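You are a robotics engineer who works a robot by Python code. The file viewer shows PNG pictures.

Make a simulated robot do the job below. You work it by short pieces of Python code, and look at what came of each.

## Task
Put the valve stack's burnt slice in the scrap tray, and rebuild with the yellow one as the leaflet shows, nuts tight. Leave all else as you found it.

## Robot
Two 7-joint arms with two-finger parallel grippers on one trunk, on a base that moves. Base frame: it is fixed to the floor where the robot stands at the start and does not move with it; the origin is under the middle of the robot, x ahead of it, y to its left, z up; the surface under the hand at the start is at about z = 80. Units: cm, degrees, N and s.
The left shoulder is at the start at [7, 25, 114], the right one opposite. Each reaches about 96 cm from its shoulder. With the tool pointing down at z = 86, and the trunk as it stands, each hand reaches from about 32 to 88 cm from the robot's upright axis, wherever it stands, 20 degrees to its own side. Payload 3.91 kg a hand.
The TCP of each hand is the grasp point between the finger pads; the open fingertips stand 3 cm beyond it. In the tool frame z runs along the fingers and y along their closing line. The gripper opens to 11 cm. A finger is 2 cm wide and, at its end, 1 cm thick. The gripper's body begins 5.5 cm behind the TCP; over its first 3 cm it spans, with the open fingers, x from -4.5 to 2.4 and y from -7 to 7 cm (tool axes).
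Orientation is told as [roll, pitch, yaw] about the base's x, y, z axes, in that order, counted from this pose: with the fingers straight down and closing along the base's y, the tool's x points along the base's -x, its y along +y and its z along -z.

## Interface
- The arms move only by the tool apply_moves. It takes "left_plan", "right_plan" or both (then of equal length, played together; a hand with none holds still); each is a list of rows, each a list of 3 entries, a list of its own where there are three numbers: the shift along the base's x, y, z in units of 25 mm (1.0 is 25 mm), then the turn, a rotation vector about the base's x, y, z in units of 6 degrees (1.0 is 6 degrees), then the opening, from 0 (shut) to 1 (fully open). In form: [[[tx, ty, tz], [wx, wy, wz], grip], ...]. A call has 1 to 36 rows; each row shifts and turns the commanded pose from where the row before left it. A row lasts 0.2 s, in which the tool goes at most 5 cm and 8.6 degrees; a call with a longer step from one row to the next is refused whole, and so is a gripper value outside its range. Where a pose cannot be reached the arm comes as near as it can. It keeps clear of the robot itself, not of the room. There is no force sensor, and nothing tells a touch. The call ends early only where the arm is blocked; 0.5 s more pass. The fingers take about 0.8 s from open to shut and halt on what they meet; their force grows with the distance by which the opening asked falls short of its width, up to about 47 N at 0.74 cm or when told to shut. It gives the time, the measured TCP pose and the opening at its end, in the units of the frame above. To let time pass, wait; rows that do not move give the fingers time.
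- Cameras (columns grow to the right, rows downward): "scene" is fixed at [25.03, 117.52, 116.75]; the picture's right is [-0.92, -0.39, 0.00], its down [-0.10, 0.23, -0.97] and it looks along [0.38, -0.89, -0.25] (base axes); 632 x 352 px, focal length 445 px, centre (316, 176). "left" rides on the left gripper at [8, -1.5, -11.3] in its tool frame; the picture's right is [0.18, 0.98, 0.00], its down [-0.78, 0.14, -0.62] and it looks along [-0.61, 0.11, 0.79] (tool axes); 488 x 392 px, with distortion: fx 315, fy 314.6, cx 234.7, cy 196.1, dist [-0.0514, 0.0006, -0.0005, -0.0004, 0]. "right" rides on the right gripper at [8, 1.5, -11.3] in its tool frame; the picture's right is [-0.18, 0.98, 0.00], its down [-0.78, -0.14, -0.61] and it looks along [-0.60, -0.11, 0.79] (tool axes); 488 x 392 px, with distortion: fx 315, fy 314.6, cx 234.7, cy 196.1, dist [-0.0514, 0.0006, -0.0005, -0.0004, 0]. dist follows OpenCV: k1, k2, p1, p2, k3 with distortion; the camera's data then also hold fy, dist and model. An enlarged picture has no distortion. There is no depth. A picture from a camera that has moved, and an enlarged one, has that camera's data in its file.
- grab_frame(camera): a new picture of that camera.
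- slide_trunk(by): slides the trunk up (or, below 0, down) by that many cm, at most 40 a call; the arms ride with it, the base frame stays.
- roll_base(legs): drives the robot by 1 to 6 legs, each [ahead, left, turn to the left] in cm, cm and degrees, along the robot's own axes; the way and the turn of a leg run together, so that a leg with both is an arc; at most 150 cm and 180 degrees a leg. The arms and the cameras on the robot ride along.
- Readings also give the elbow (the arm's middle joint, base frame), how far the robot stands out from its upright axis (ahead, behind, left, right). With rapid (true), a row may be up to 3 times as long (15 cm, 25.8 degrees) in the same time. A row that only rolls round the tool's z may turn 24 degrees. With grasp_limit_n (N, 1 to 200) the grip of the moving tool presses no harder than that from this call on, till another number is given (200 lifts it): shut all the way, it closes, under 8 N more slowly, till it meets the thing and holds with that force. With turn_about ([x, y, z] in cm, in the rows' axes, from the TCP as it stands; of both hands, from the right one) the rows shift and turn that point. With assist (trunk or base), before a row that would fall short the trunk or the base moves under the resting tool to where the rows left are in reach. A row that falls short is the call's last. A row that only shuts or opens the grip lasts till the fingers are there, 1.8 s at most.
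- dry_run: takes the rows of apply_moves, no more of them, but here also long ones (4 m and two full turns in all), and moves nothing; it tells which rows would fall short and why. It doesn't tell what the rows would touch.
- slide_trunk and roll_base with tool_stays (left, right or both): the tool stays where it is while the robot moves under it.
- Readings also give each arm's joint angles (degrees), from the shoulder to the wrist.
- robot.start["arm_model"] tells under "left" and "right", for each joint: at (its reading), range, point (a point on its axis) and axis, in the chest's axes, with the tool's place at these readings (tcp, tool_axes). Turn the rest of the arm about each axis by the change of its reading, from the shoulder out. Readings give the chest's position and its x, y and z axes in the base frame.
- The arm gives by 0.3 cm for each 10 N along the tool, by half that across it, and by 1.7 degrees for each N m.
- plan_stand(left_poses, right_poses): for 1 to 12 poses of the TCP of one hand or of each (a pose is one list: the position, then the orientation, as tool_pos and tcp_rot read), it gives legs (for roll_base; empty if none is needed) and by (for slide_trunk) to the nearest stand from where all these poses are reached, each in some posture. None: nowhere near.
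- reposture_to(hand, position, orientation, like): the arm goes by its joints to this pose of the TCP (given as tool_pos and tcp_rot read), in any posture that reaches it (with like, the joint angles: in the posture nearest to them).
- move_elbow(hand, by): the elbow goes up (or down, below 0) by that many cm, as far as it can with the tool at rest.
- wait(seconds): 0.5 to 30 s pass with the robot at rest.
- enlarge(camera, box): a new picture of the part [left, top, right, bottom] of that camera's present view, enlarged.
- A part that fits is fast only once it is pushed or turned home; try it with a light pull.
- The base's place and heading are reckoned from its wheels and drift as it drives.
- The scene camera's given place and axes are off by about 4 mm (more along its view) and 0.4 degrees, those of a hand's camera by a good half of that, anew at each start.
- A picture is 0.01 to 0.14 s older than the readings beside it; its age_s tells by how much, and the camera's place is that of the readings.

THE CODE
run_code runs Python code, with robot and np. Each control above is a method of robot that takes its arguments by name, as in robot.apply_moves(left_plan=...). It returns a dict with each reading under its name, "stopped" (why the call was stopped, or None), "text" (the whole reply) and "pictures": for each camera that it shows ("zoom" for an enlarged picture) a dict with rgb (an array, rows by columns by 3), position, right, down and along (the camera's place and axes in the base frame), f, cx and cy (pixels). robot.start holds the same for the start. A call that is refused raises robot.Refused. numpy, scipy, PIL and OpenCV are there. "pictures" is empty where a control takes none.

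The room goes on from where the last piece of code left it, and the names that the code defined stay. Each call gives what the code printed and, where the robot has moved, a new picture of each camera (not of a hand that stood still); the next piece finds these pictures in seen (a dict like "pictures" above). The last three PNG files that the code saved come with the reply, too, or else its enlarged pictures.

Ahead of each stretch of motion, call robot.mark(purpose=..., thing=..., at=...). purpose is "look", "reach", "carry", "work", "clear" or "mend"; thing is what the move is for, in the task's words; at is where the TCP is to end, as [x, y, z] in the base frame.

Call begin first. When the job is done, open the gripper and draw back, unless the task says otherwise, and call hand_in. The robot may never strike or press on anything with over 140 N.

Request:
begin()

```text
The code runs in /workdir/runs/start0.
time_s: 0.0
left_tool_pos: [35.66, 49.18, 117.89]
left_tcp_rot: [0.0, 0.1, 0.1]
left_opening: 11.0
left_joint angles: [27.1, 115.8, -5.6, 117.2, 121.4, -98.9, 22.2]
left_elbow: [0.89, 61.31, 130.03]
right_tool_pos: [54.55, 0.79, 111.3]
right_tcp_rot: [-0.1, 0.0, 0.0]
right_opening: 11.0
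right_joint angles: [100.5, 16.1, -78.7, 92.6, -79.1, 103.5, -101.2]
right_elbow: [45.06, -34.2, 121.45]
trunk travel left (down, up): [-57.5, 36.5]
robot x, y, heading: [-0.2, 0.18, -0.2]
stands out: [59.1, 29.0, 69.6, 41.1]
chest position: [0.37, 0.14, 114.05]
chest axes: [[1.0, 0.0, -0.003], [0.0, 1.0, -0.0016], [0.003, 0.0016, 1.0]]
at 0 s; pictures: scene, right, left
```

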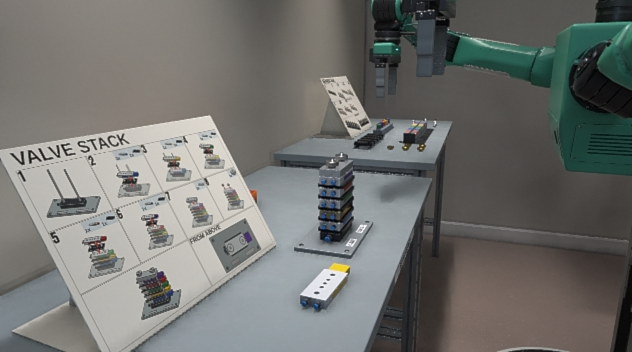

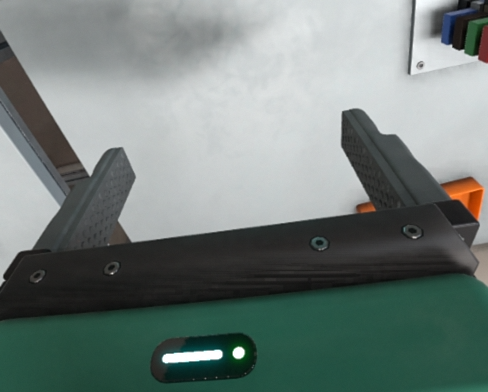

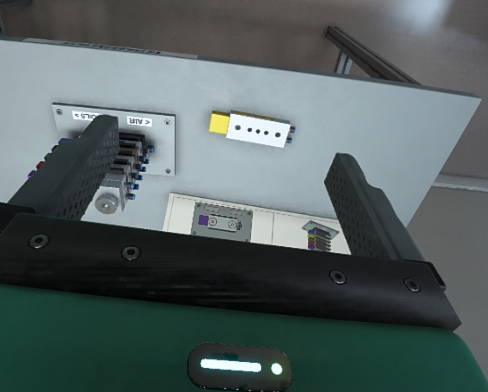

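```python
from PIL import Image
import cv2, json
print(robot.start.keys())
for k,v in robot.start['pictures'].items():
    print(k,{a:b for a,b in v.items() if a!='rgb'})
print(robot.start['arm_model'])
def enl(cam,box,name=None):
    r=robot.enlarge(camera=cam,box=box)
    p=r['pictures']['zoom']
    if name: Image.fromarray(p['rgb']).save(name)
    return p
z1=enl('scene',[0,110,290,352],'a.png')
z2=enl('scene',[280,140,400,320],'b.png')
print(z1['rgb'].shape,{a:b for a,b in z1.items() if a!='rgb'})
```

```text
dict_keys(['stopped', 'text', 'time_s', 'left_tool_pos', 'left_tcp_rot', 'left_opening', 'left_joint angles', 'left_elbow', 'right_tool_pos', 'right_tcp_rot', 'right_opening', 'right_joint angles', 'right_elbow', 'trunk travel left (down, up)', 'robot x, y, heading', 'stands out', 'chest position', 'chest axes', 'pictures', 'arm_model'])
scene {'position': array([ 25.03, 117.52, 116.75]), 'right': array([-0.9194, -0.3933,  0.    ]), 'down': array([-0.0968,  0.2263, -0.9692]), 'along': array([ 0.3812, -0.8911, -0.2462]), 'f': 445.2, 'cx': 316.0, 'cy': 176.0, 'age_s': 0.097}
right {'position': array([ 46.53,   2.3 , 122.6 ]), 'right': array([1.78e-01, 9.84e-01, 7.00e-04]), 'down': array([ 0.776 , -0.1408,  0.6148]), 'along': array([ 0.6051, -0.109 , -0.7887]), 'f': 315.0, 'cx': 234.7, 'cy': 196.1, 'fy': 314.6, 'dist': array([-0.0514,  0.0006, -0.0005, -0.0004,  0.    ]), 'model': 'radial', 'age_s': 0.017}
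left {'position': array([ 27.62,  47.69, 129.25]), 'right': array([-0.1795,  0.9838, -0.0017]), 'down': array([0.7753, 0.1424, 0.6153]), 'along': array([ 0.6055,  0.1092, -0.7883]), 'f': 315.0, 'cx': 234.7, 'cy': 196.1, 'fy': 314.6, 'dist': array([-0.0514,  0.0006, -0.0005, -0.0004,  0.    ]), 'model': 'radial', 'age_s': 0.038}
{'left': {'at': [27.13, 115.78, -5.65, 117.23, 121.4, -98.9, 22.24], 'range': [[-66.0, 170.0], [-23.0, 147.0], [-147.0, 147.0], [2.0, 144.0], [-164.0, 164.0], [-115.0, 115.0], [-172.0, 172.0]], 'point': [[6.66, 17.25, 0.08], [6.66, 24.81, 0.09], [4.27, 35.61, 4.75], [0.54, 60.89, 16.37], [11.85, 58.1, 19.28], [34.84, 48.69, 23.26], [34.86, 48.7, 17.76]], 'axis': [[0.0, -1.0, -0.0016], [0.8886, -0.0007, 0.4586], [0.1994, -0.8999, -0.3879], [0.3235, 0.4341, -0.8408], [-0.9137, 0.3742, -0.1584], [-0.3784, -0.9257, -0.0039], [-0.0049, -0.0022, 1.0]], 'slides': [False, False, False, False, False, False, False], 'tcp': [34.93, 48.73, 4.26], 'tool_axes': [[-1.0, 0.0, -0.0049], [-0.0001, 1.0, 0.0022], [0.0049, 0.0022, -1.0]]}, 'right': {'at': [100.48, 16.11, -78.7, 92.6, -79.11, 103.45, -101.2], 'range': [[-66.0, 170.0], [-23.0, 147.0], [-147.0, 147.0], [2.0, 144.0], [-164.0, 164.0], [-115.0, 115.0], [-172.0, 172.0]], 'point': [[6.66, -17.63, 0.02], [6.66, -25.19, 0.01], [17.99, -28.52, 2.14], [44.89, -34.41, 7.59], [49.03, -23.59, 10.76], [53.76, 0.39, 16.7], [53.79, 0.41, 11.2]], 'axis': [[0.0, -1.0, -0.0016], [0.1848, 0.0016, -0.9828], [0.9442, -0.2777, 0.1771], [-0.2347, -0.1898, 0.9534], [0.1881, 0.9533, 0.2361], [-0.9809, 0.1947, -0.0045], [0.0051, 0.0027, -1.0]], 'slides': [False, False, False, False, False, False, False], 'tcp': [53.86, 0.44, -2.3], 'tool_axes': [[-1.0, 0.0004, -0.0051], [0.0004, 1.0, 0.0027], [0.0051, 0.0027, -1.0]]}}
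(352, 632, 3) {'position': array([ 25.03, 117.52, 116.75]), 'right': array([-0.9194, -0.3933,  0.    ]), 'down': array([-0.0968,  0.2263, -0.9692]), 'along': array([ 0.3812, -0.8911, -0.2462]), 'f': 647.5, 'cx': 459.6, 'cy': 96.0, 'age_s': 0.097}
at 0 s; pictures: a.png, b.png
```

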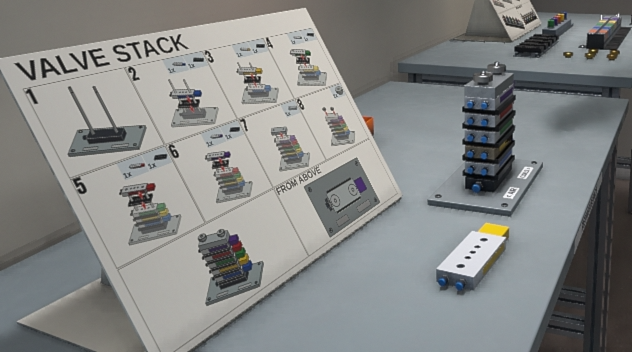

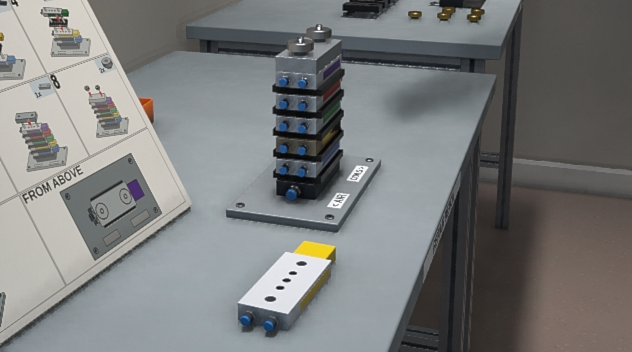

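```python
def up(p,name,s=2):
    im=Image.fromarray(p['rgb']); im=im.resize((im.width*s,im.height*s),Image.LANCZOS); im.save(name)
z=enl('scene',[10,140,170,229]); up(z,'a.png')
z=enl('scene',[140,120,260,190]); up(z,'b.png')
z=enl('scene',[40,200,200,289]); up(z,'c.png')
```

```text
at 0 s; pictures: a.png, b.png, c.png
```

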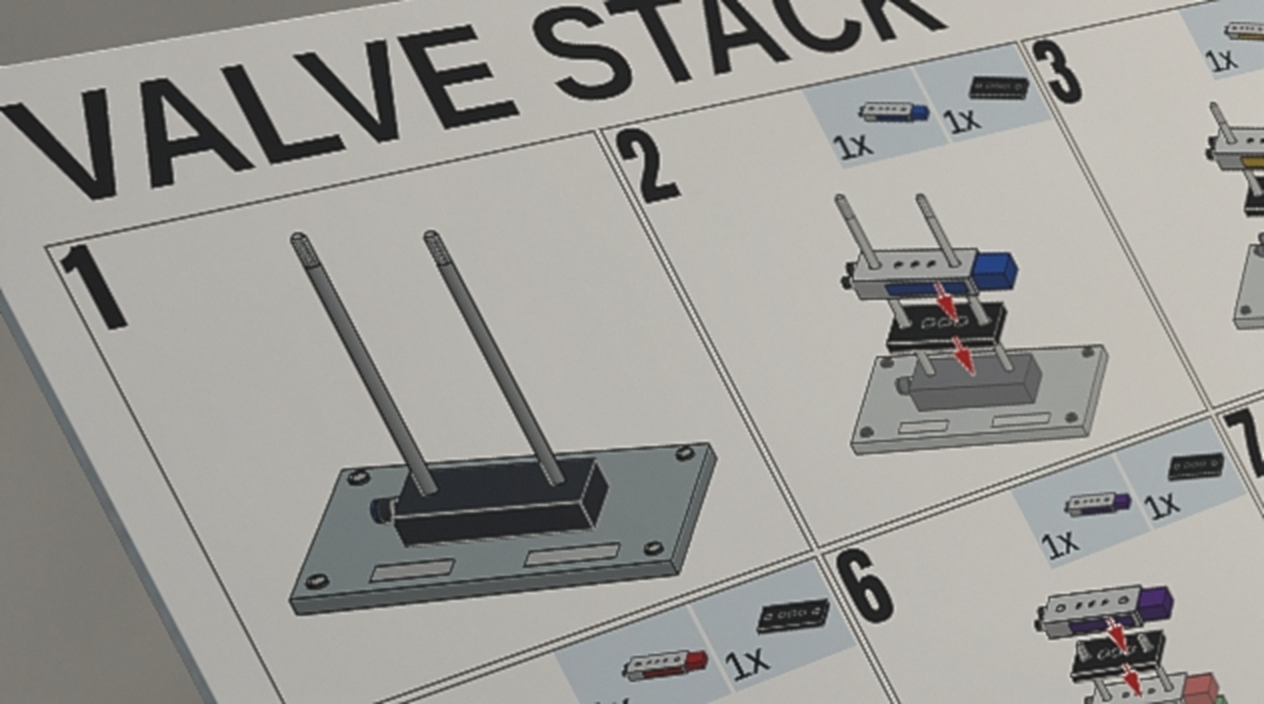

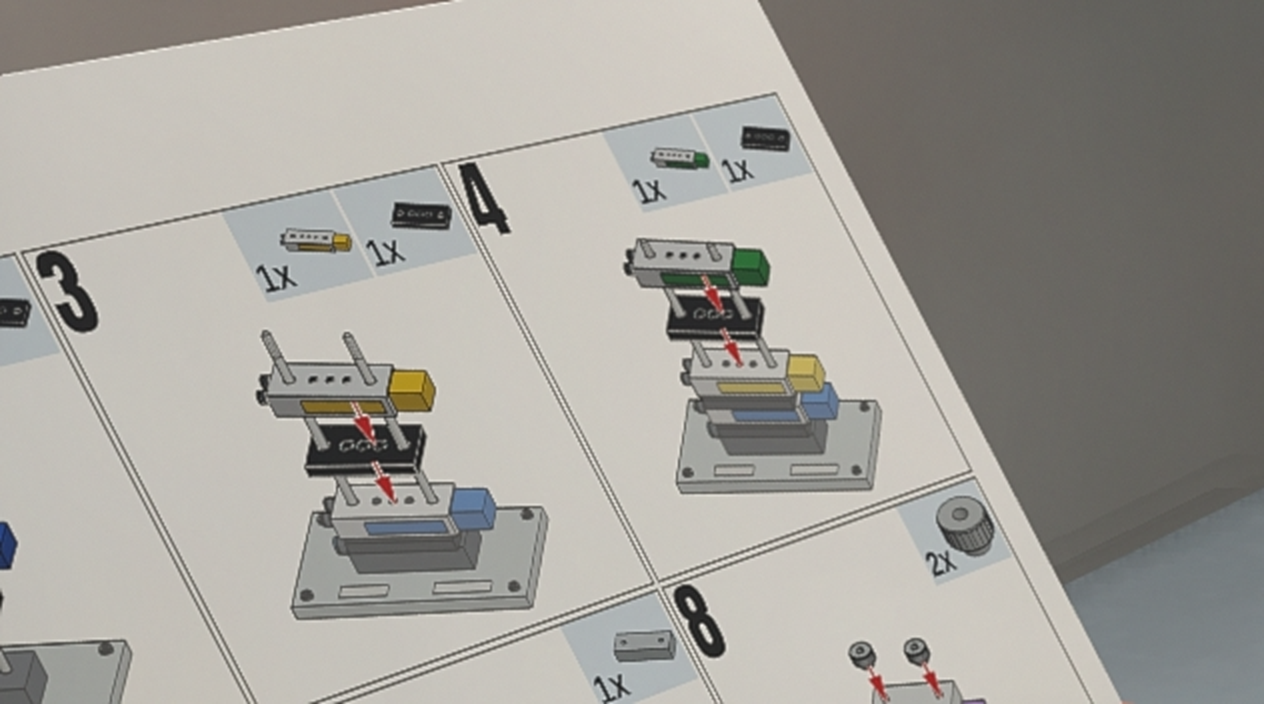

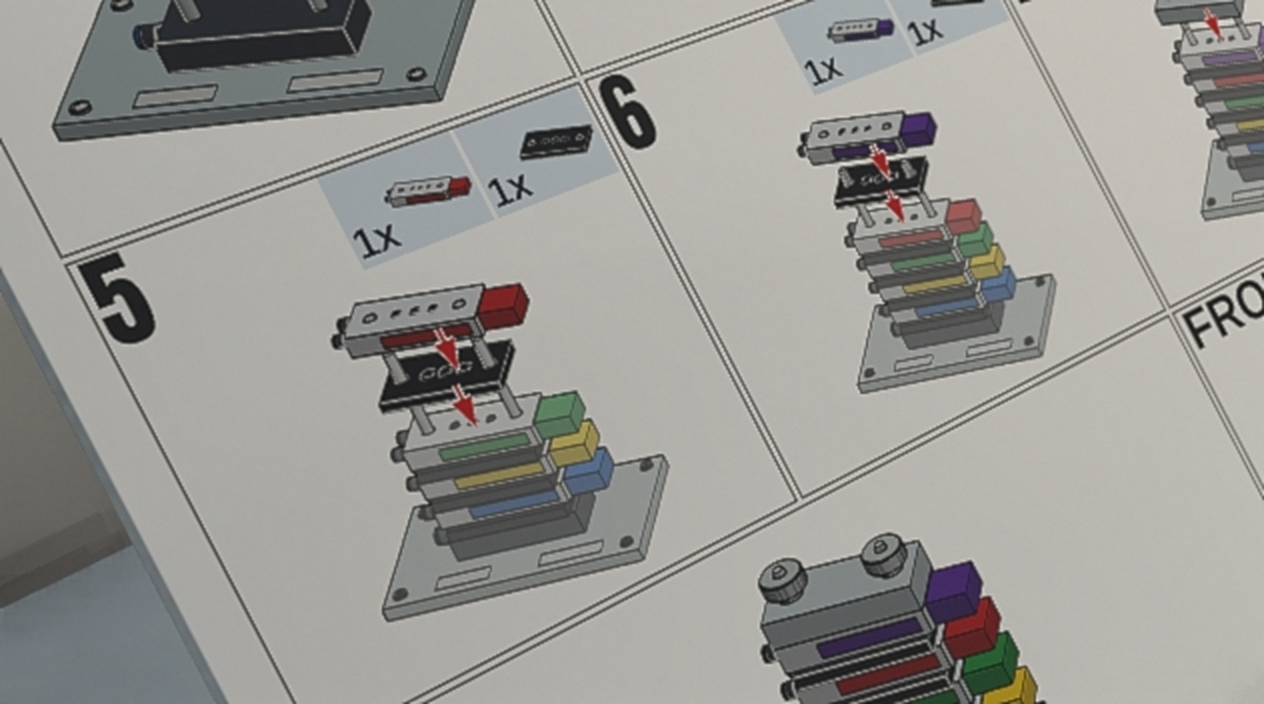

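```python
z=enl('scene',[150,165,270,235]); up(z,'a.png')
z=enl('scene',[105,260,215,322]); up(z,'b.png')
z=enl('scene',[180,215,290,277]); up(z,'c.png')
```

```text
at 0 s; pictures: a.png, b.png, c.png
```

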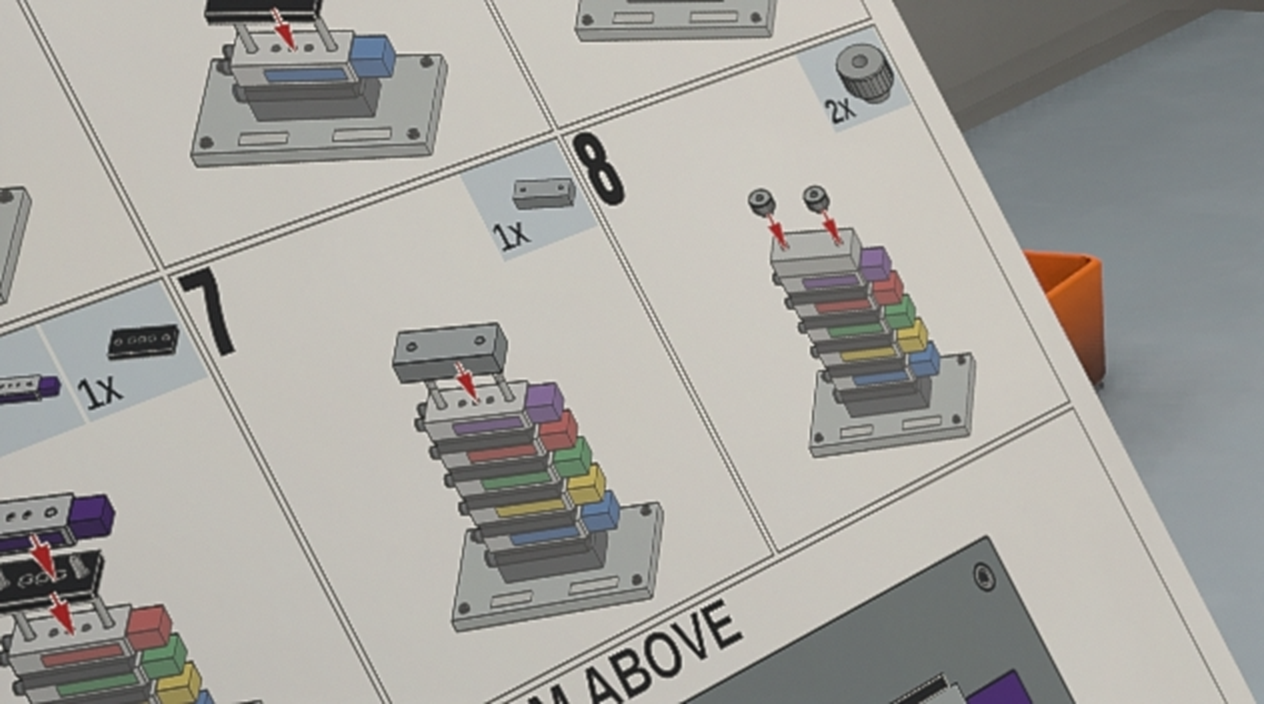

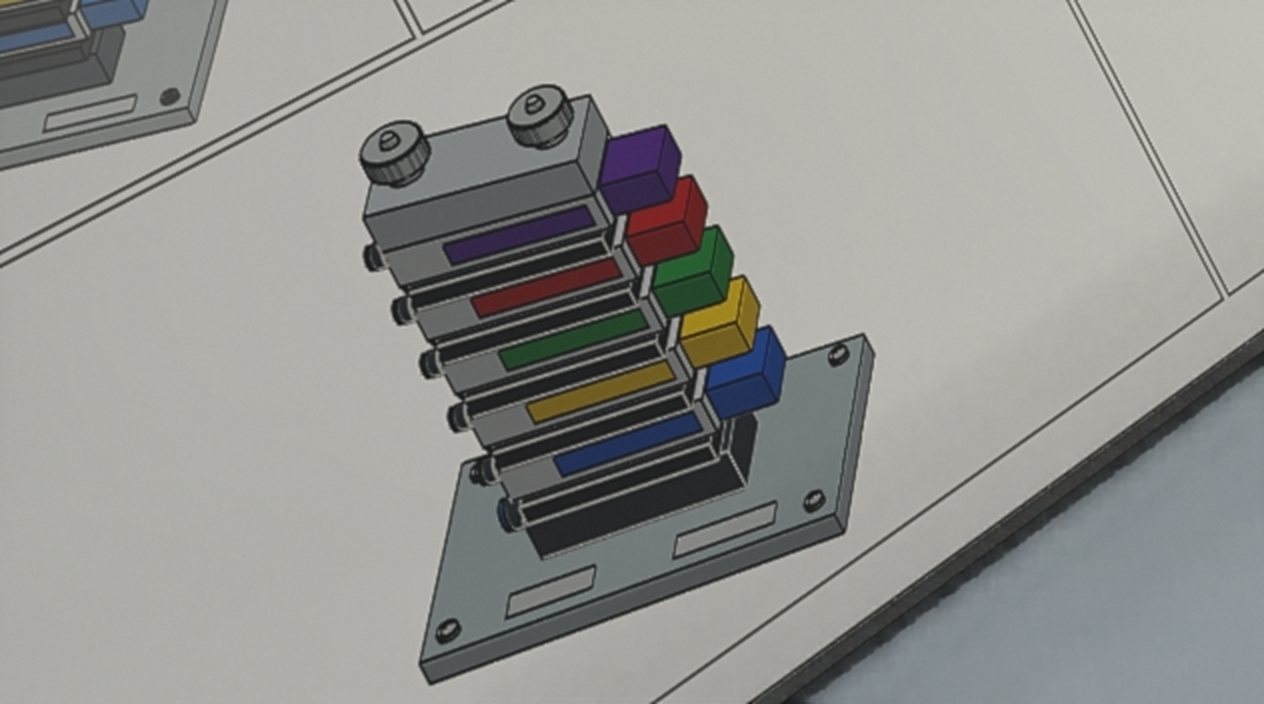

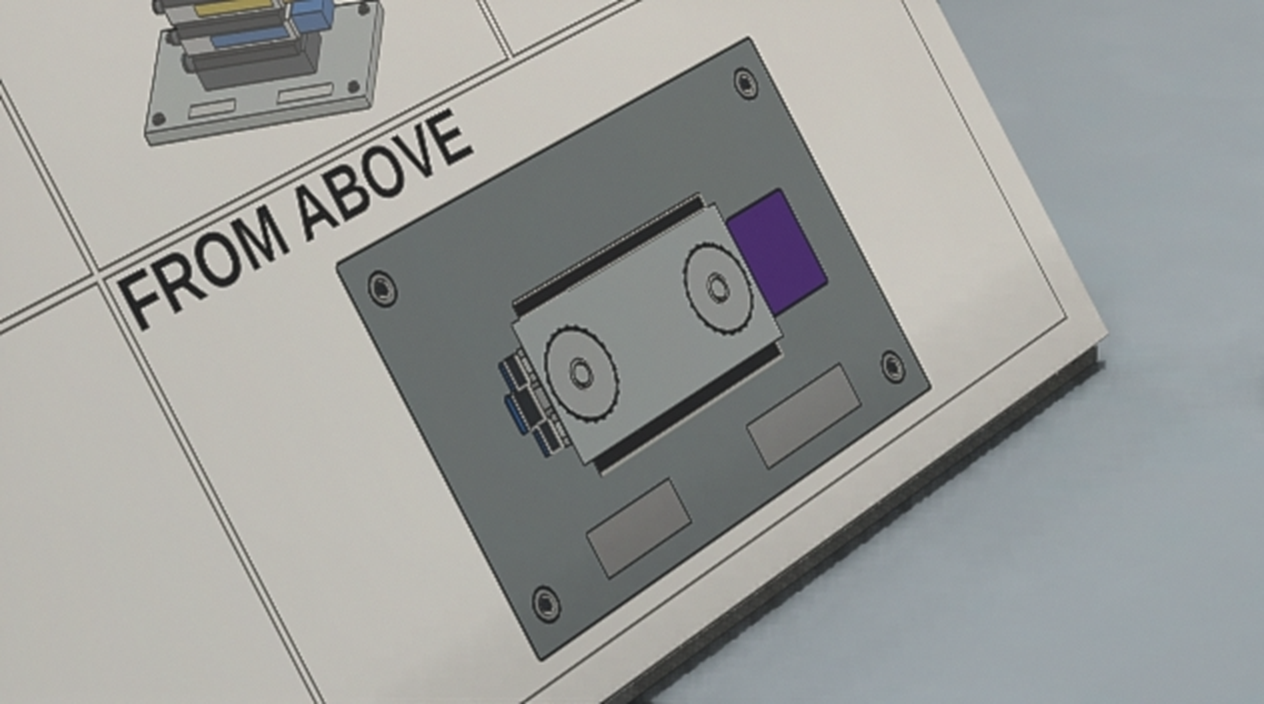

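```python
z=enl('scene',[280,145,390,207]); up(z,'a.png')
z=enl('scene',[280,195,390,257]); up(z,'b.png')
z=enl('left',[10,90,190,235]); up(z,'c.png')
```

```text
at 0 s; pictures: a.png, b.png, c.png
```

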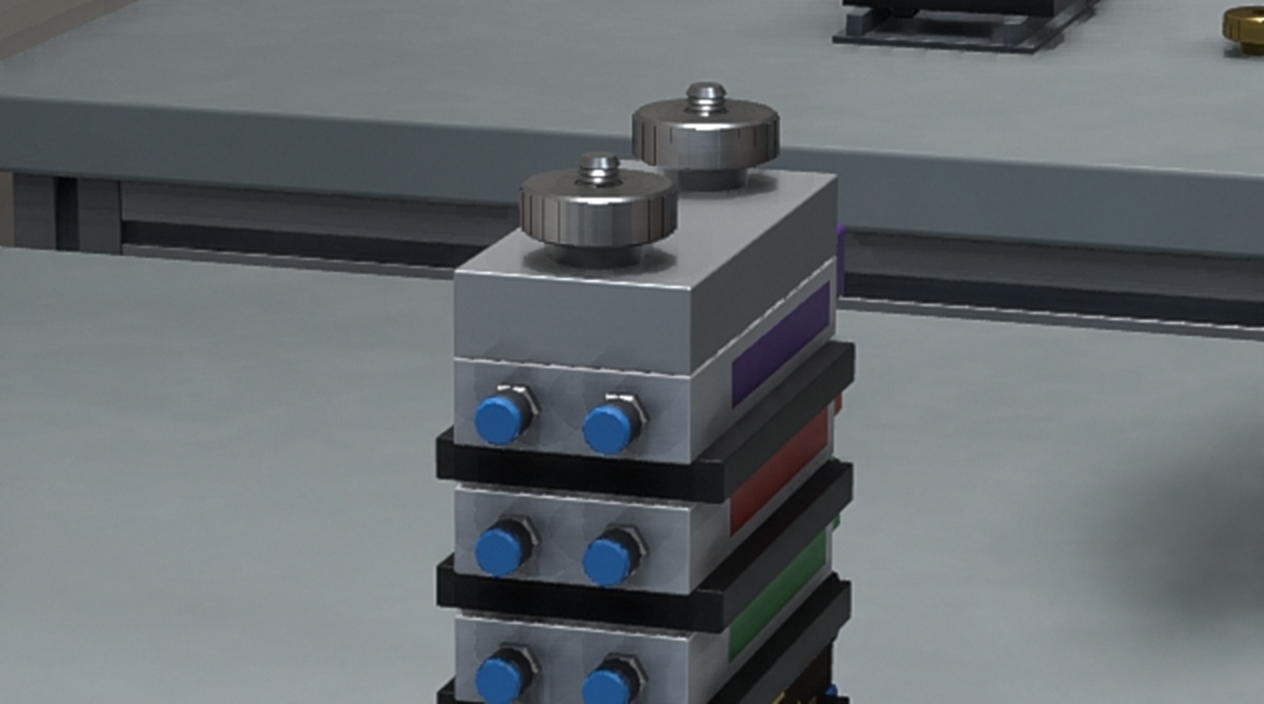

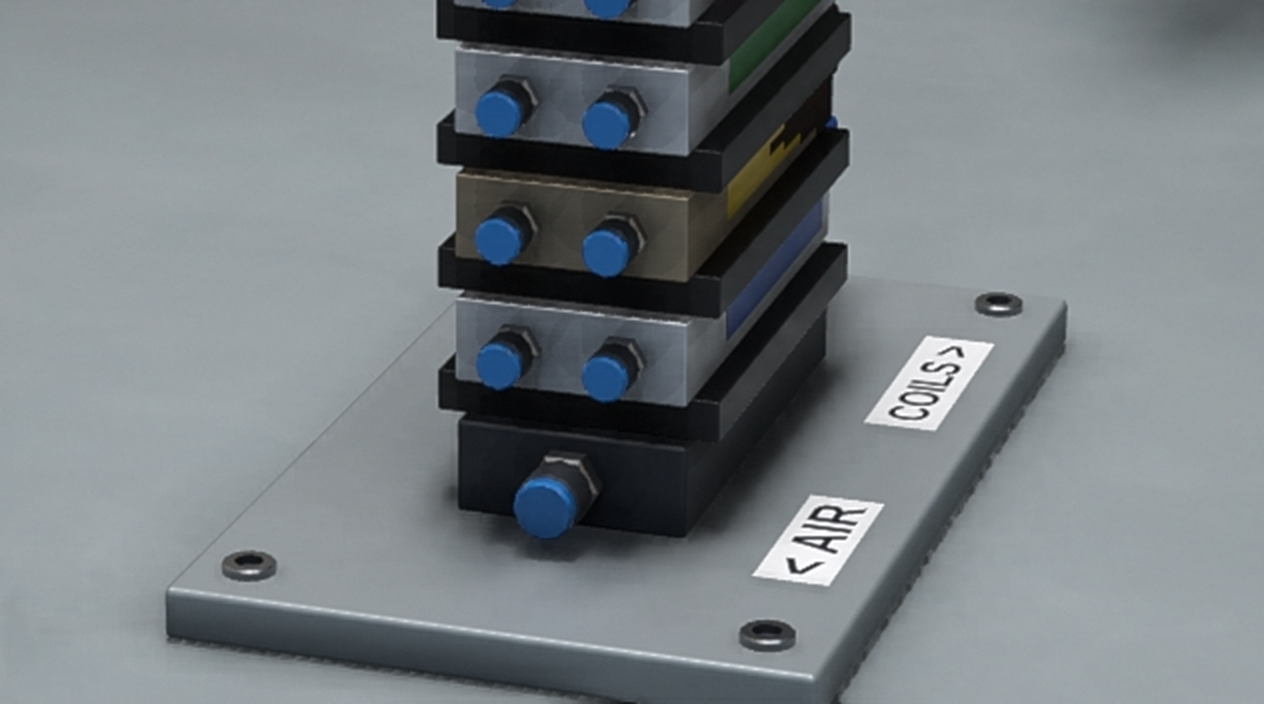

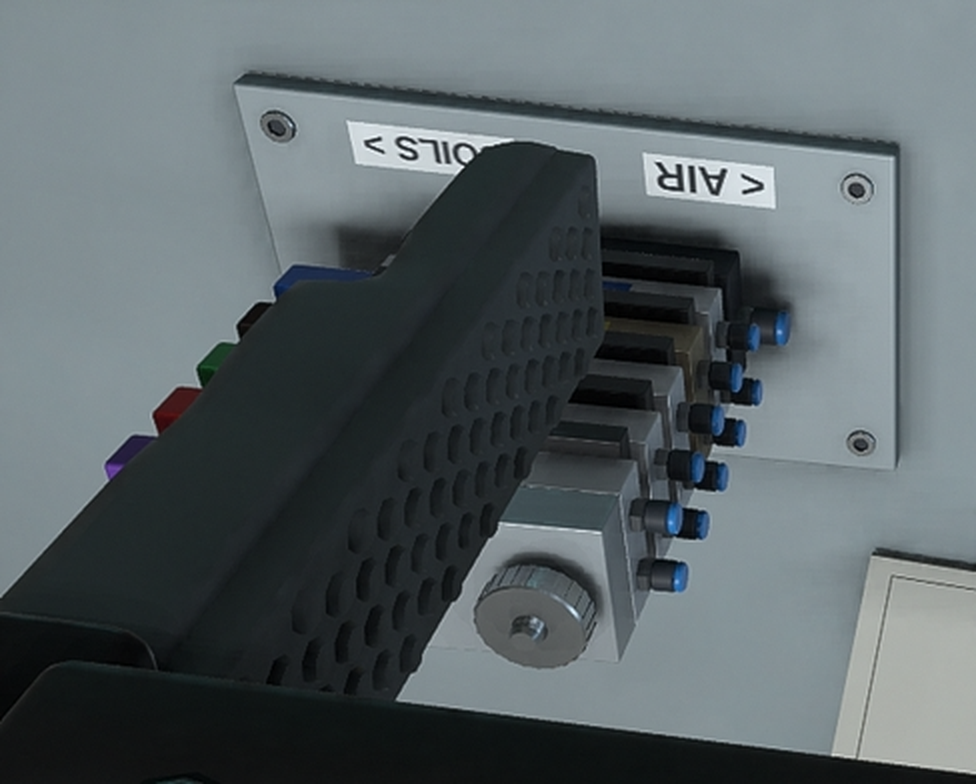

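```python
def ray(p,u,v):
    x=(u-p['cx'])/p['f']; y=(v-p['cy'])/p.get('fy',p['f'])
    if 'dist' in p and p['dist'] is not None:
        K=np.array([[p['f'],0,p['cx']],[0,p.get('fy',p['f']),p['cy']],[0,0,1.]])
        x,y=cv2.undistortPoints(np.array([[[u,v]]],float),K,np.array(p['dist'],float))[0,0]
    d=np.array(p['along'])+x*np.array(p['right'])+y*np.array(p['down'])
    return np.array(p['position'],float),d/np.linalg.norm(d)
def onz(p,u,v,z):
    o,d=ray(p,u,v); return o+d*(z-o[2])/d[2]
def tri(*obs):
    A=np.zeros((3,3));b=np.zeros(3);R=[]
    for p,u,v in obs:
        o,d=ray(p,u,v);M=np.eye(3)-np.outer(d,d);A+=M;b+=M@o;R.append((o,M))
    X=np.linalg.solve(A,b)
    return X,[round(float(np.linalg.norm(M@(X-o))),2) for o,M in R]
def proj(p,X):
    d=np.array(X,float)-np.array(p['position'])
    x=d@np.array(p['right'])/(d@np.array(p['along']));y=d@np.array(p['down'])/(d@np.array(p['along']))
    if 'dist' in p and p['dist'] is not None:
        k1,k2,p1,p2,k3=p['dist'];r2=x*x+y*y;s=1+k1*r2+k2*r2*r2+k3*r2**3
        x,y=x*s+2*p1*x*y+p2*(r2+2*x*x),y*s+p1*(r2+2*y*y)+2*p2*x*y
    return np.array([p['cx']+p['f']*x,p['cy']+p.get('fy',p['f'])*y])
np.set_printoptions(precision=2,suppress=True)
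S1=enl('scene',[280,145,390,207]); S2=enl('scene',[280,195,390,257]); L1=enl('left',[10,90,190,235])
for p in (S1,S2,L1): print(p['rgb'].shape,{a:b for a,b in p.items() if a!='rgb'})
S3=enl('scene',[270,255,380,317]); up(S3,'a.png')
L2=enl('left',[200,85,310,173]); up(L2,'b.png')
R1=enl('right',[368,0,488,96]); up(R1,'c.png')
```

```text
(352, 632, 3) {'position': array([ 25.03, 117.52, 116.75]), 'right': array([-0.92, -0.39,  0.  ]), 'down': array([-0.1 ,  0.23, -0.97]), 'along': array([ 0.38, -0.89, -0.25]), 'f': 2527.3, 'cx': 208.1, 'cy': 176.0, 'age_s': 0.097}
(352, 632, 3) {'position': array([ 25.03, 117.52, 116.75]), 'right': array([-0.92, -0.39,  0.  ]), 'down': array([-0.1 ,  0.23, -0.97]), 'along': array([ 0.38, -0.89, -0.25]), 'f': 2527.3, 'cx': 208.1, 'cy': -107.9, 'age_s': 0.097}
(392, 488, 3) {'position': array([ 27.62,  47.69, 129.25]), 'right': array([-0.18,  0.98, -0.  ]), 'down': array([0.78, 0.14, 0.62]), 'along': array([ 0.61,  0.11, -0.79]), 'f': 819.7, 'cx': 604.4, 'cy': 286.3, 'age_s': 0.038}
at 0 s; pictures: a.png, b.png, c.png
```

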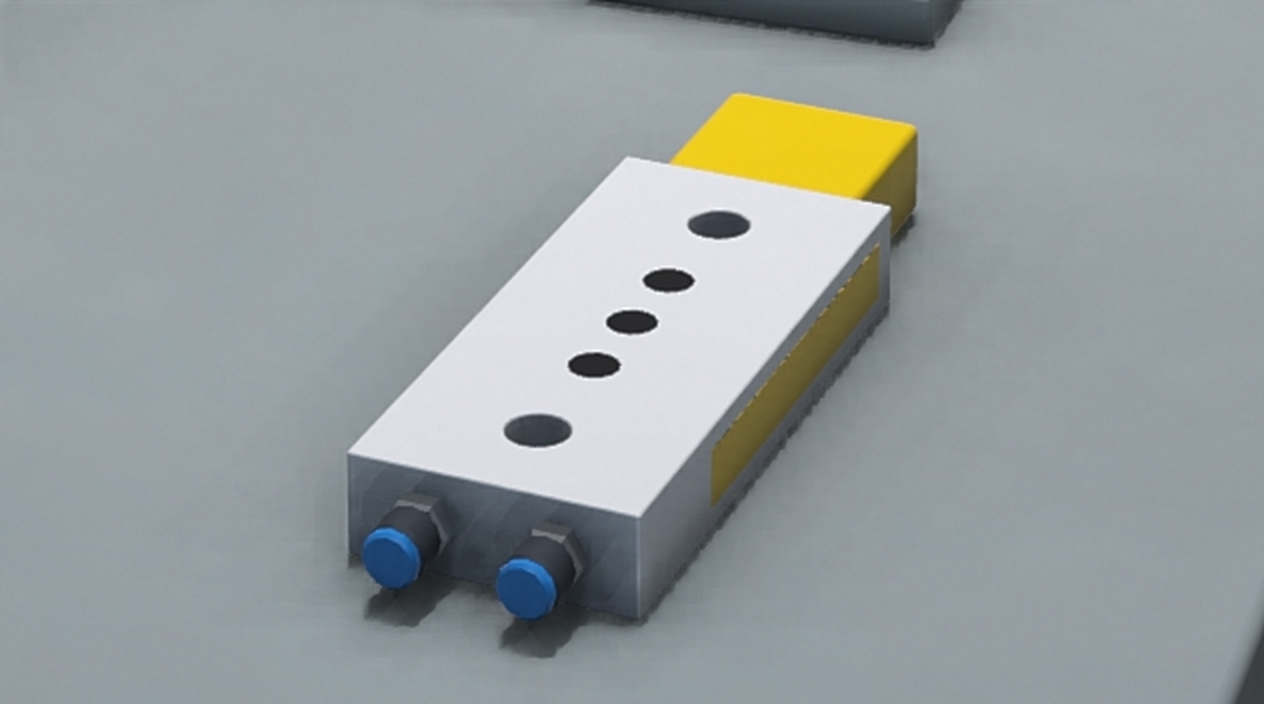

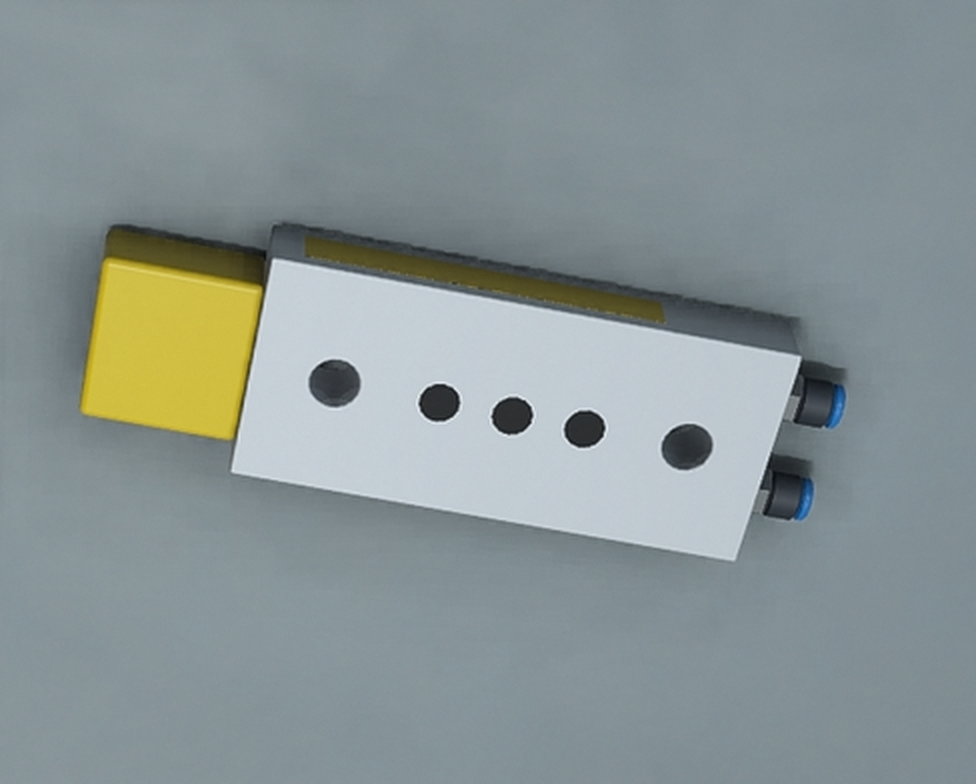

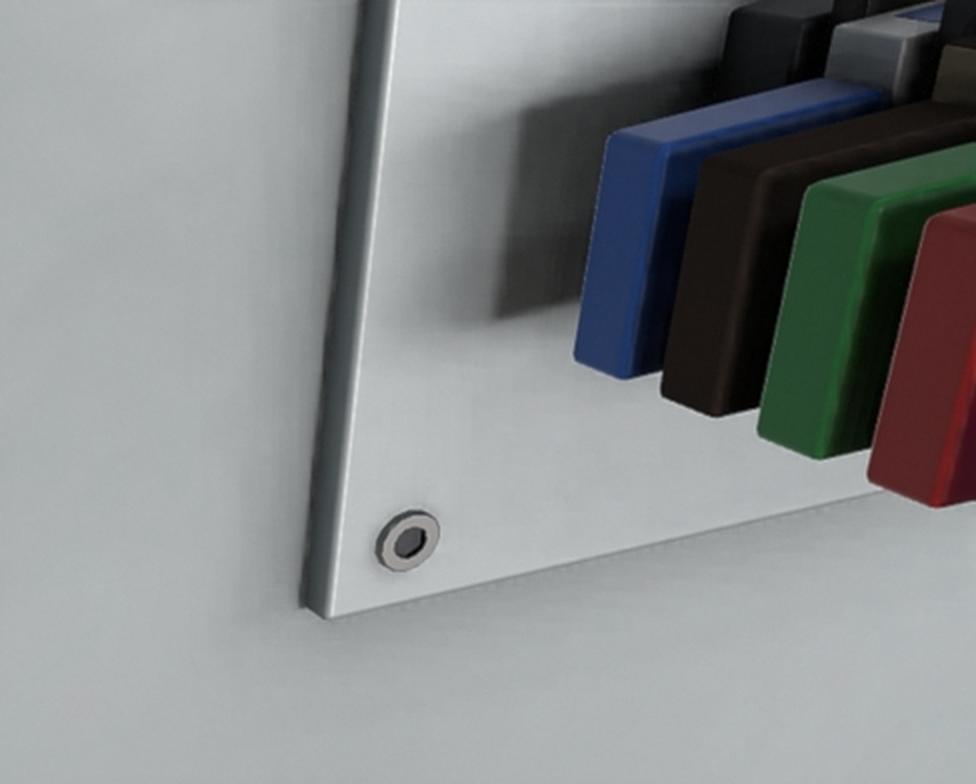

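```python
def T(name,*obs):
    X,e=tri(*[(p,u/2,v/2) for p,u,v in obs]); print(name,X,e); return X
h1=T('yhole coil',(S3,719,224),(L2,334,383))
h2=T('yhole air',(S3,538,430),(L2,687,446))
c1=T('corner coil near',(S3,890,207),(L2,273,258))
c2=T('corner coil far',(S3,628,156),(L2,232,472))
c3=T('corner air near',(S3,640,517),(L2,801,355))
c4=T('corner air far',(S3,349,454),(L2,735,561))
T('bottom air near',(S3,640,617),(L2,797,320))
print(np.linalg.norm(h1-h2),np.linalg.norm(c1-c2),np.linalg.norm(c3-c4),np.linalg.norm(c1-c3),np.linalg.norm(c2-c4))
b1=T('bolt air near',(S2,767,631),(L1,857,188))
b2=T('bolt air far',(S2,249,562),(L1,861,443))
b3=T('bolt coil near',(S2,998,301),(L1,277,126))
print('bolt coil far',onz(R1,409/2,541/2,b1[2]))
r1=T('rod air top',(S1,599,156),(L1,524,632))
T('cap air near',(S1,691,287),(L1,603,531))
T('cap air far',(S1,455,269),(L1,617,661))
T('cap air near bottom',(S1,691,375),(L1,620,492))
print('rod coil',onz(S1,706/2,87/2,r1[2]))
```

```text
yhole coil [49.96 52.21 81.59] [0.11, 0.11]
yhole air [50.03 59.02 81.6 ] [0.1, 0.1]
corner coil near [47.76 50.67 81.59] [0.1, 0.1]
corner coil far [52.09 50.64 81.6 ] [0.12, 0.12]
corner air near [47.86 60.62 81.59] [0.1, 0.1]
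corner air far [52.22 60.59 81.58] [0.13, 0.13]
bottom air near [47.8  60.73 80.16] [0.1, 0.1]
6.810683817830902 4.3337820713781525 4.366584354075694 9.94319885986992 9.94979675069317
bolt air near [51.38 40.7  81.13] [0.08, 0.08]
bolt air far [61.   41.31 81.08] [0.13, 0.13]
bolt coil near [52.58 23.03 81.06] [0.08, 0.08]
bolt coil far [61.6  23.98 81.13]
rod air top [56.54 35.59 98.04] [0.02, 0.02]
cap air near [54.3  37.1  96.26] [0.08, 0.08]
cap air far [58.68 37.26 96.22] [0.08, 0.08]
cap air near bottom [54.27 37.07 94.66] [0.05, 0.05]
rod coil [56.97 28.9  98.04]
at 0 s; pictures: none, as the robot has not moved
```

```python
yaw0=np.degrees(np.arctan2(b3[0]-b1[0],-(b3[1]-b1[1]))); print('yaw',yaw0)
a=np.radians(yaw0); EX=np.array([np.cos(a),np.sin(a),0]); EY=np.array([-np.sin(a),np.cos(a),0]); EZ=np.array([0,0,1.])
def onplane(p,u,v,P0,n):
    o,d=ray(p,u,v); return o+d*((P0-o)@n)/(d@n)
C0=r1-3.4*EY; C0[2]=0; print('centre',C0)
def loc(X): return np.array([(X-C0)@EX,(X-C0)@EY,X[2]])
for n,p,u,v in [('cap top',S1,691,287),('cap top far',S1,455,269),('purple top',S1,691,375),('purple bot',S1,691,463),('red top',S1,690,504),('red bot',S1,690,592),('green top',S1,689,633),('green top',S2,688,70),('green bot',S2,688,156),('burnt top',S2,687,197),('burnt bot',S2,687,281),('blue top',S2,686,323),('blue bot',S2,686,406),('base top',S2,685,447),('base bot',S2,685,537)]:
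    print(n,loc(onplane(p,u/2,v/2,C0+5*EY,EY)))
print('gasket');
for u,v,z in [(723,462,93.05),(437,436,93.05),(854,343,93.05)]:
    print(loc(onz(S1,u/2,v/2,z)))
print('cap far corner',loc(onz(S1,837/2,175/2,96.25)))
for n,u,v in [('nut L top',520,190),('nut R top',678,194),('nut L bot',521,226),('nut R bot',677,230),('collar L',553,255),('collar R',641,258),('rod L',579,170),('rod R',620,170),('rod top',599,156),('rod base',599,181)]:
    print(n,loc(onplane(S1,u/2,v/2,r1,np.array([31.5,-82,0]))))
sc=robot.start['pictures']['scene']; lf=robot.start['pictures']['left']; rt=robot.start['pictures']['right']
for u,v in [(432,178),(365,351),(400,262),(262,168)]: print('table edge',onz(sc,u,v,80.1))
for u,v in [(276,247),(135,351)]: print('leaflet foot',onz(sc,u,v,80.1))
for u,v in [(0,40),(481,97),(415,232)]: print('table L',onz(lf,u,v,80.1))
for u,v in [(0,62),(130,242)]: print('table R',onz(rt,u,v,80.1))
for u,v in [(357,210),(470,178),(483,186)]: print('tray R',onz(rt,u,v,83))
print('tray scene',onz(sc,254.5,190.5,83),onz(sc,255,203,80.1))
z=enl('right',[340,140,488,260]); up(z,'a.png')
z=enl('scene',[240,175,300,209]); up(z,'b.png')
z=enl('scene',[310,150,362,179]); up(z,'c.png'); S4=z
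```

```text
yaw 3.86608554544951
centre [56.77 32.2   0.  ]
cap top [-2.18  5.   96.2 ]
cap top far [ 2.16  5.   96.18]
purple top [-2.2   5.   94.62]
purple bot [-2.22  5.   93.03]
red top [-2.21  5.   92.28]
red bot [-2.24  5.   90.67]
green top [-2.23  5.   89.91]
green top [-2.21  5.   89.82]
green bot [-2.23  5.   88.22]
burnt top [-2.22  5.   87.45]
burnt bot [-2.25  5.   85.87]
blue top [-2.24  5.   85.07]
blue bot [-2.26  5.   83.49]
base top [-2.25  5.   82.7 ]
base bot [-2.28  5.   80.96]
gasket
[-2.75  4.82 93.05]
[ 2.55  4.84 93.05]
[-2.78 -4.23 93.05]
cap far corner [-2.3  -4.53 96.25]
nut L top [ 1.35  3.82 97.43]
nut R top [-1.33  2.99 97.38]
nut L bot [ 1.33  3.81 96.77]
nut R bot [-1.32  2.99 96.72]
collar L [ 0.78  3.64 96.24]
collar R [-0.72  3.18 96.2 ]
rod L [ 0.35  3.51 97.8 ]
rod R [-0.35  3.29 97.8 ]
rod top [ 0.01  3.4  98.05]
rod base [ 0.01  3.4  97.6 ]
table edge [ 45.69 -27.67  80.1 ]
table edge [39.17 68.12 80.1 ]
table edge [41.01 39.59 80.1 ]
table edge [104.24 -18.24  80.1 ]
leaflet foot [66.03 42.56 80.1 ]
leaflet foot [66.93 79.99 80.1 ]
table L [42.89 15.22 80.1 ]
table L [37.8  90.52 80.1 ]
table L [68.1  95.62 80.1 ]
table R [ 51.45 -30.1   80.1 ]
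table R [ 86.66 -25.62  80.1 ]
tray R [83.45 16.35 83.  ]
tray R [79.98 33.91 83.  ]
tray R [82.04 36.56 83.  ]
tray scene [86.4  16.74 83.  ] [85.27 18.56 80.1 ]
at 0 s; pictures: a.png, b.png, c.png
```

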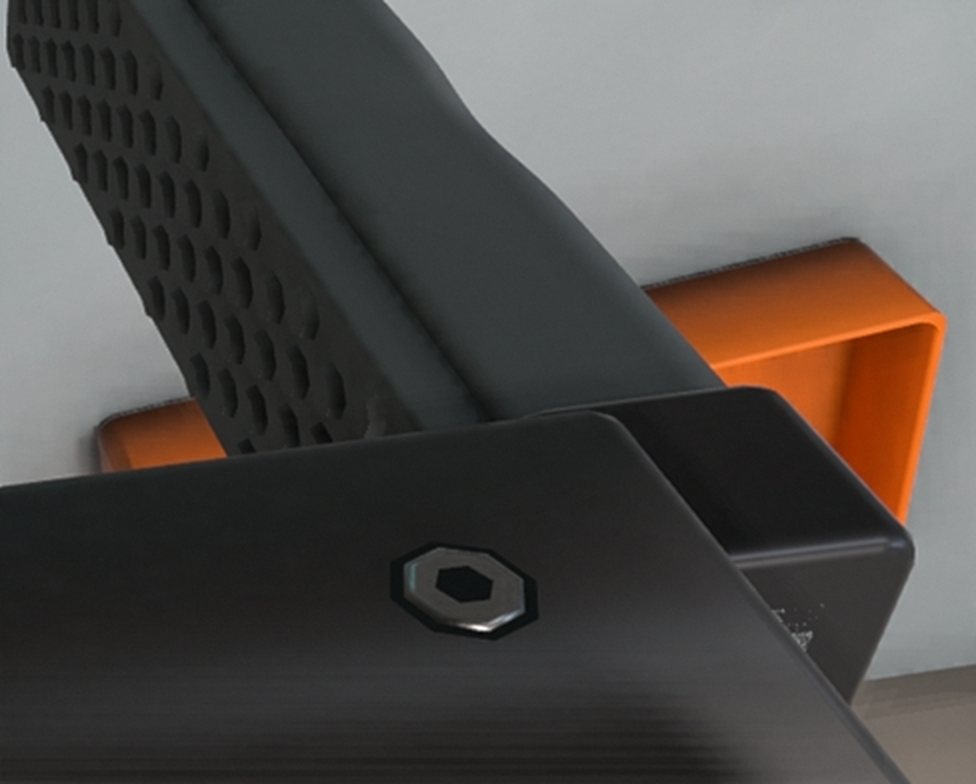

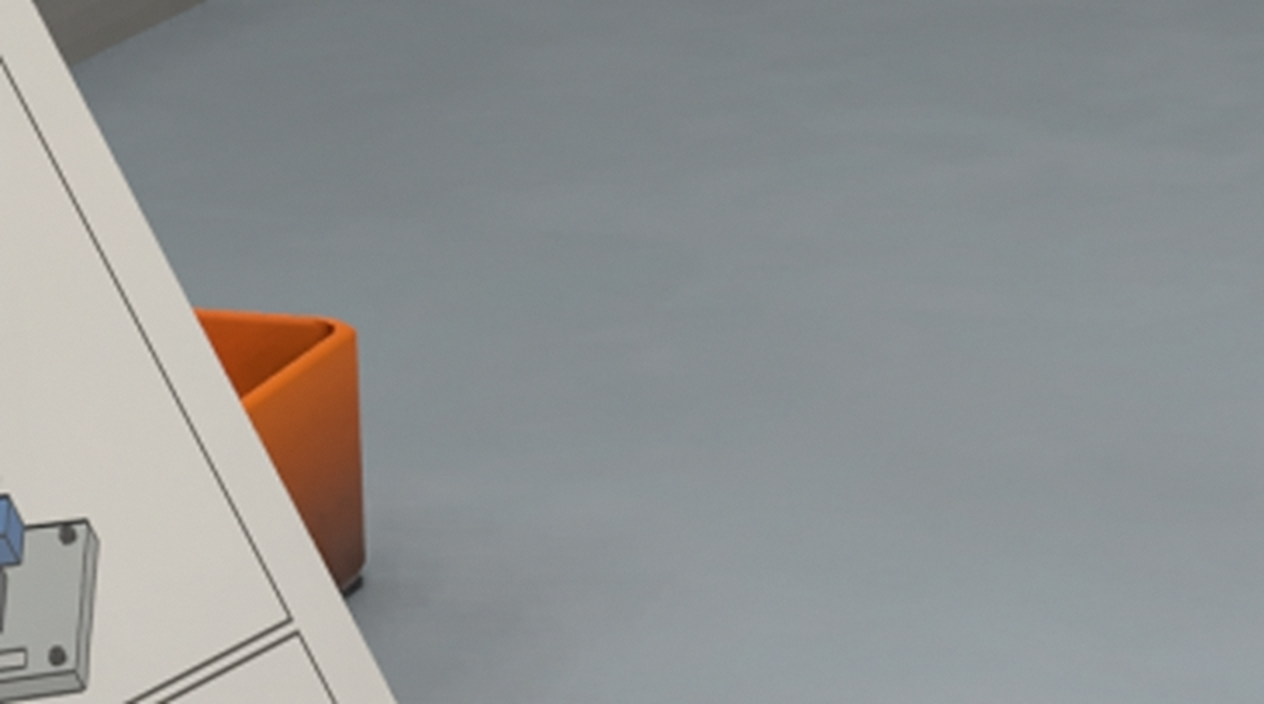

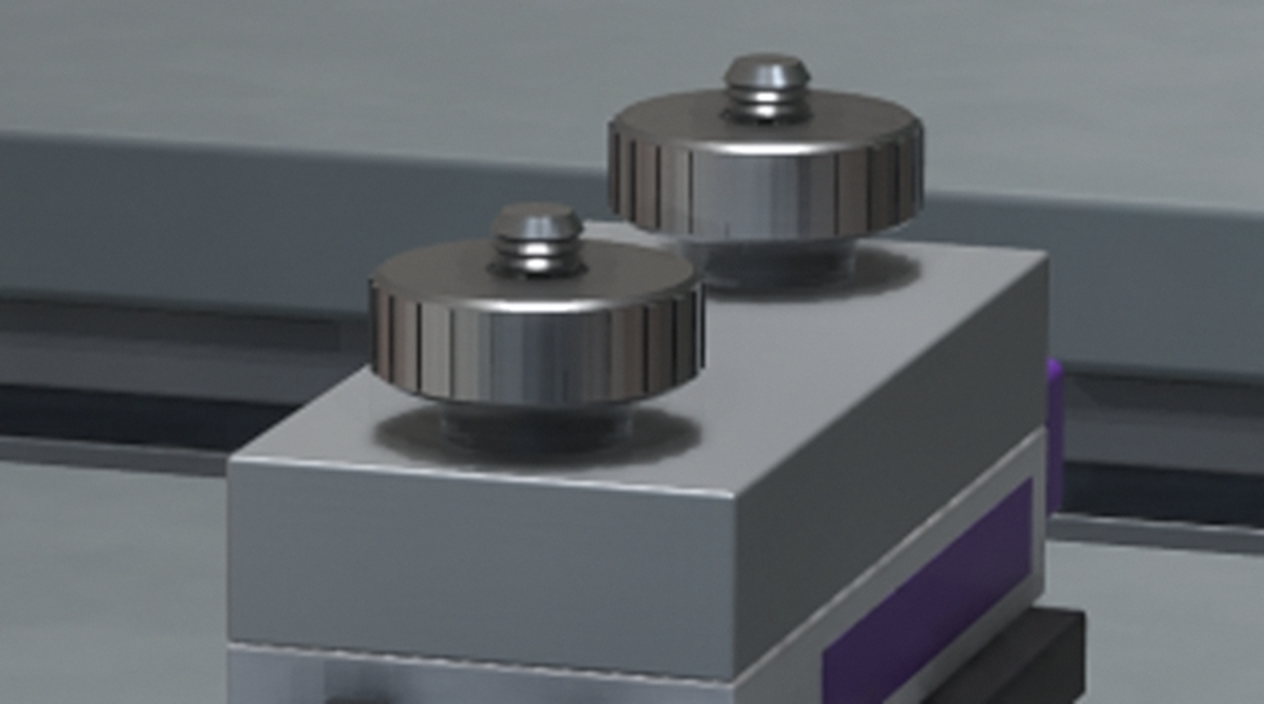

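```python
R2=enl('right',[340,140,488,260]); S5=enl('scene',[240,175,300,209])
pa=onz(R2,100/2,428/2,80.1); pb=onz(R2,857/2,238/2,80.1); print(pa,pb,np.linalg.norm(pa-pb))
for z in (83,83.5,84,84.5): print(z,onz(R2,945/2,318/2,z),onz(R2,912/2,520/2,z),onz(S5,350/2,325/2,z),onz(S5,197/2,310/2,z))
print(onz(S5,360/2,575/2,80.1))
# leaflet corners
print('leaflet foot',onz(L1,877/2,548/2,80.6),onz(sc,276,244,80.6))
F=onz(sc,276,244,80.6)
print('leaflet top right',onplane(sc,210.5,116,F,EY))
from scipy.spatial.transform import Rotation as Rot
R0=np.diag([-1.,1,-1])
def rpy2R(r): return Rot.from_euler('xyz',r,degrees=True).as_matrix()@R0
def R2rpy(R): return Rot.from_matrix(R@R0.T).as_euler('xyz',degrees=True)
AM=robot.start['arm_model']
def fk(hand,q,chest=None):
    m=AM[hand]; Tm=np.eye(4); pts=[]
    for i in range(7):
        ax=np.array(m['axis'][i]);ax=ax/np.linalg.norm(ax);p=np.array(m['point'][i])
        pts.append((Tm@np.r_[p,1])[:3])
        Ri=Rot.from_rotvec(ax*np.radians(q[i]-m['at'][i])).as_matrix()
        Ti=np.eye(4);Ti[:3,:3]=Ri;Ti[:3,3]=p-Ri@p;Tm=Tm@Ti
    tcp=(Tm@np.r_[m['tcp'],1])[:3]; R=Tm[:3,:3]@np.array(m['tool_axes']).T
    st=chest or robot.start
    cp=np.array(st['chest position']);ca=np.array(st['chest axes']).T
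    return cp+ca@tcp,ca@R,np.array([cp+ca@p for p in pts])
for h in ('left','right'):
    p,R,pts=fk(h,robot.start[h+'_joint angles']);print(p,R2rpy(R));print(pts, np.linalg.norm(pts[3]-pts[1]),np.linalg.norm(pts[5]-pts[3]),np.linalg.norm(p-pts[5]))
```

```text
[85.18 17.11 80.1 ] [82.06 36.35 80.1 ] 19.48797681006737
83 [82.64 36.93 83.  ] [89.9  38.24 83.  ] [85.83 16.71 83.  ] [88.06 16.88 83.  ]
83.5 [82.19 36.49 83.5 ] [89.35 37.78 83.5 ] [84.93 18.2  83.5 ] [87.12 18.37 83.5 ]
84 [81.73 36.05 84.  ] [88.8  37.33 84.  ] [84.03 19.69 84.  ] [86.19 19.87 84.  ]
84.5 [81.28 35.61 84.5 ] [88.25 36.87 84.5 ] [83.13 21.19 84.5 ] [85.25 21.36 84.5 ]
[84.92 18.18 80.1 ]
leaflet foot [66.08 42.07 80.6 ] [66.2  42.22 80.6 ]
leaflet top right [ 79.98  43.15 106.37]
[ 35.32  48.88 118.16] [ 0.05 -0.14 -0.02]
[[  7.03  17.39 114.08]
 [  7.03  24.95 114.08]
 [  4.65  35.76 118.73]
 [  0.96  61.05 130.34]
 [ 12.28  58.27 133.22]
 [ 35.28  48.87 137.16]
 [ 35.29  48.87 131.66]] 40.05326240876465 37.05144538071262 19.000365082810607
[ 54.21   0.57 111.6 ] [ 0.01 -0.12 -0.01]
[[  7.03 -17.49 114.08]
 [  7.03 -25.05 114.08]
 [ 18.37 -28.37 116.19]
 [ 45.28 -34.25 121.57]
 [ 49.43 -23.43 124.72]
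 [ 54.17   0.57 130.6 ]
 [ 54.18   0.57 125.1 ]] 40.0500731050362 37.050192014687106 19.000438766012987
at 0 s; pictures: 022_zoom.png, 023_zoom.png
```

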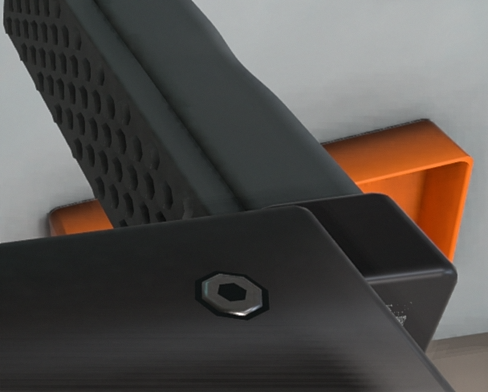

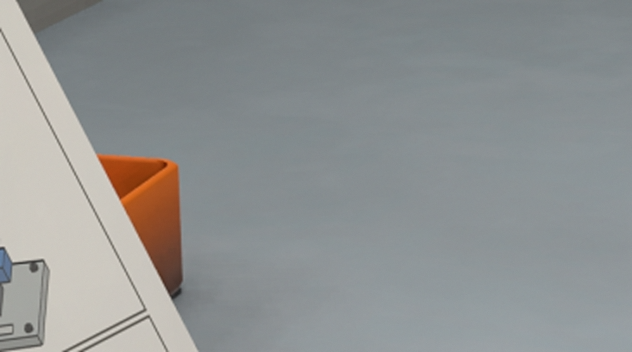

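```python
G1=enl('scene',[320,0,500,100]); up(G1,'a.png')
G2=enl('scene',[340,190,632,352]); up(G2,'b.png')
G3=enl('scene',[345,45,455,106]); up(G3,'c.png')
for n,P in [('R tcp',[54.55,0.79,111.3]),('R tip+',[54.55,6.3,108.3]),('R tip-',[54.55,-4.7,108.3]),('L tip+',[35.66,54.68,114.89]),('L tip-',[35.66,43.68,114.89])]:
    print(n,proj(G3,P)*2)
```

```text
R tcp [490.11 454.42]
R tip+ [422.07 604.38]
R tip- [542.54 572.58]
L tip+ [929.96 370.  ]
L tip- [1068.61  347.39]
at 0 s; pictures: a.png, b.png, c.png
```

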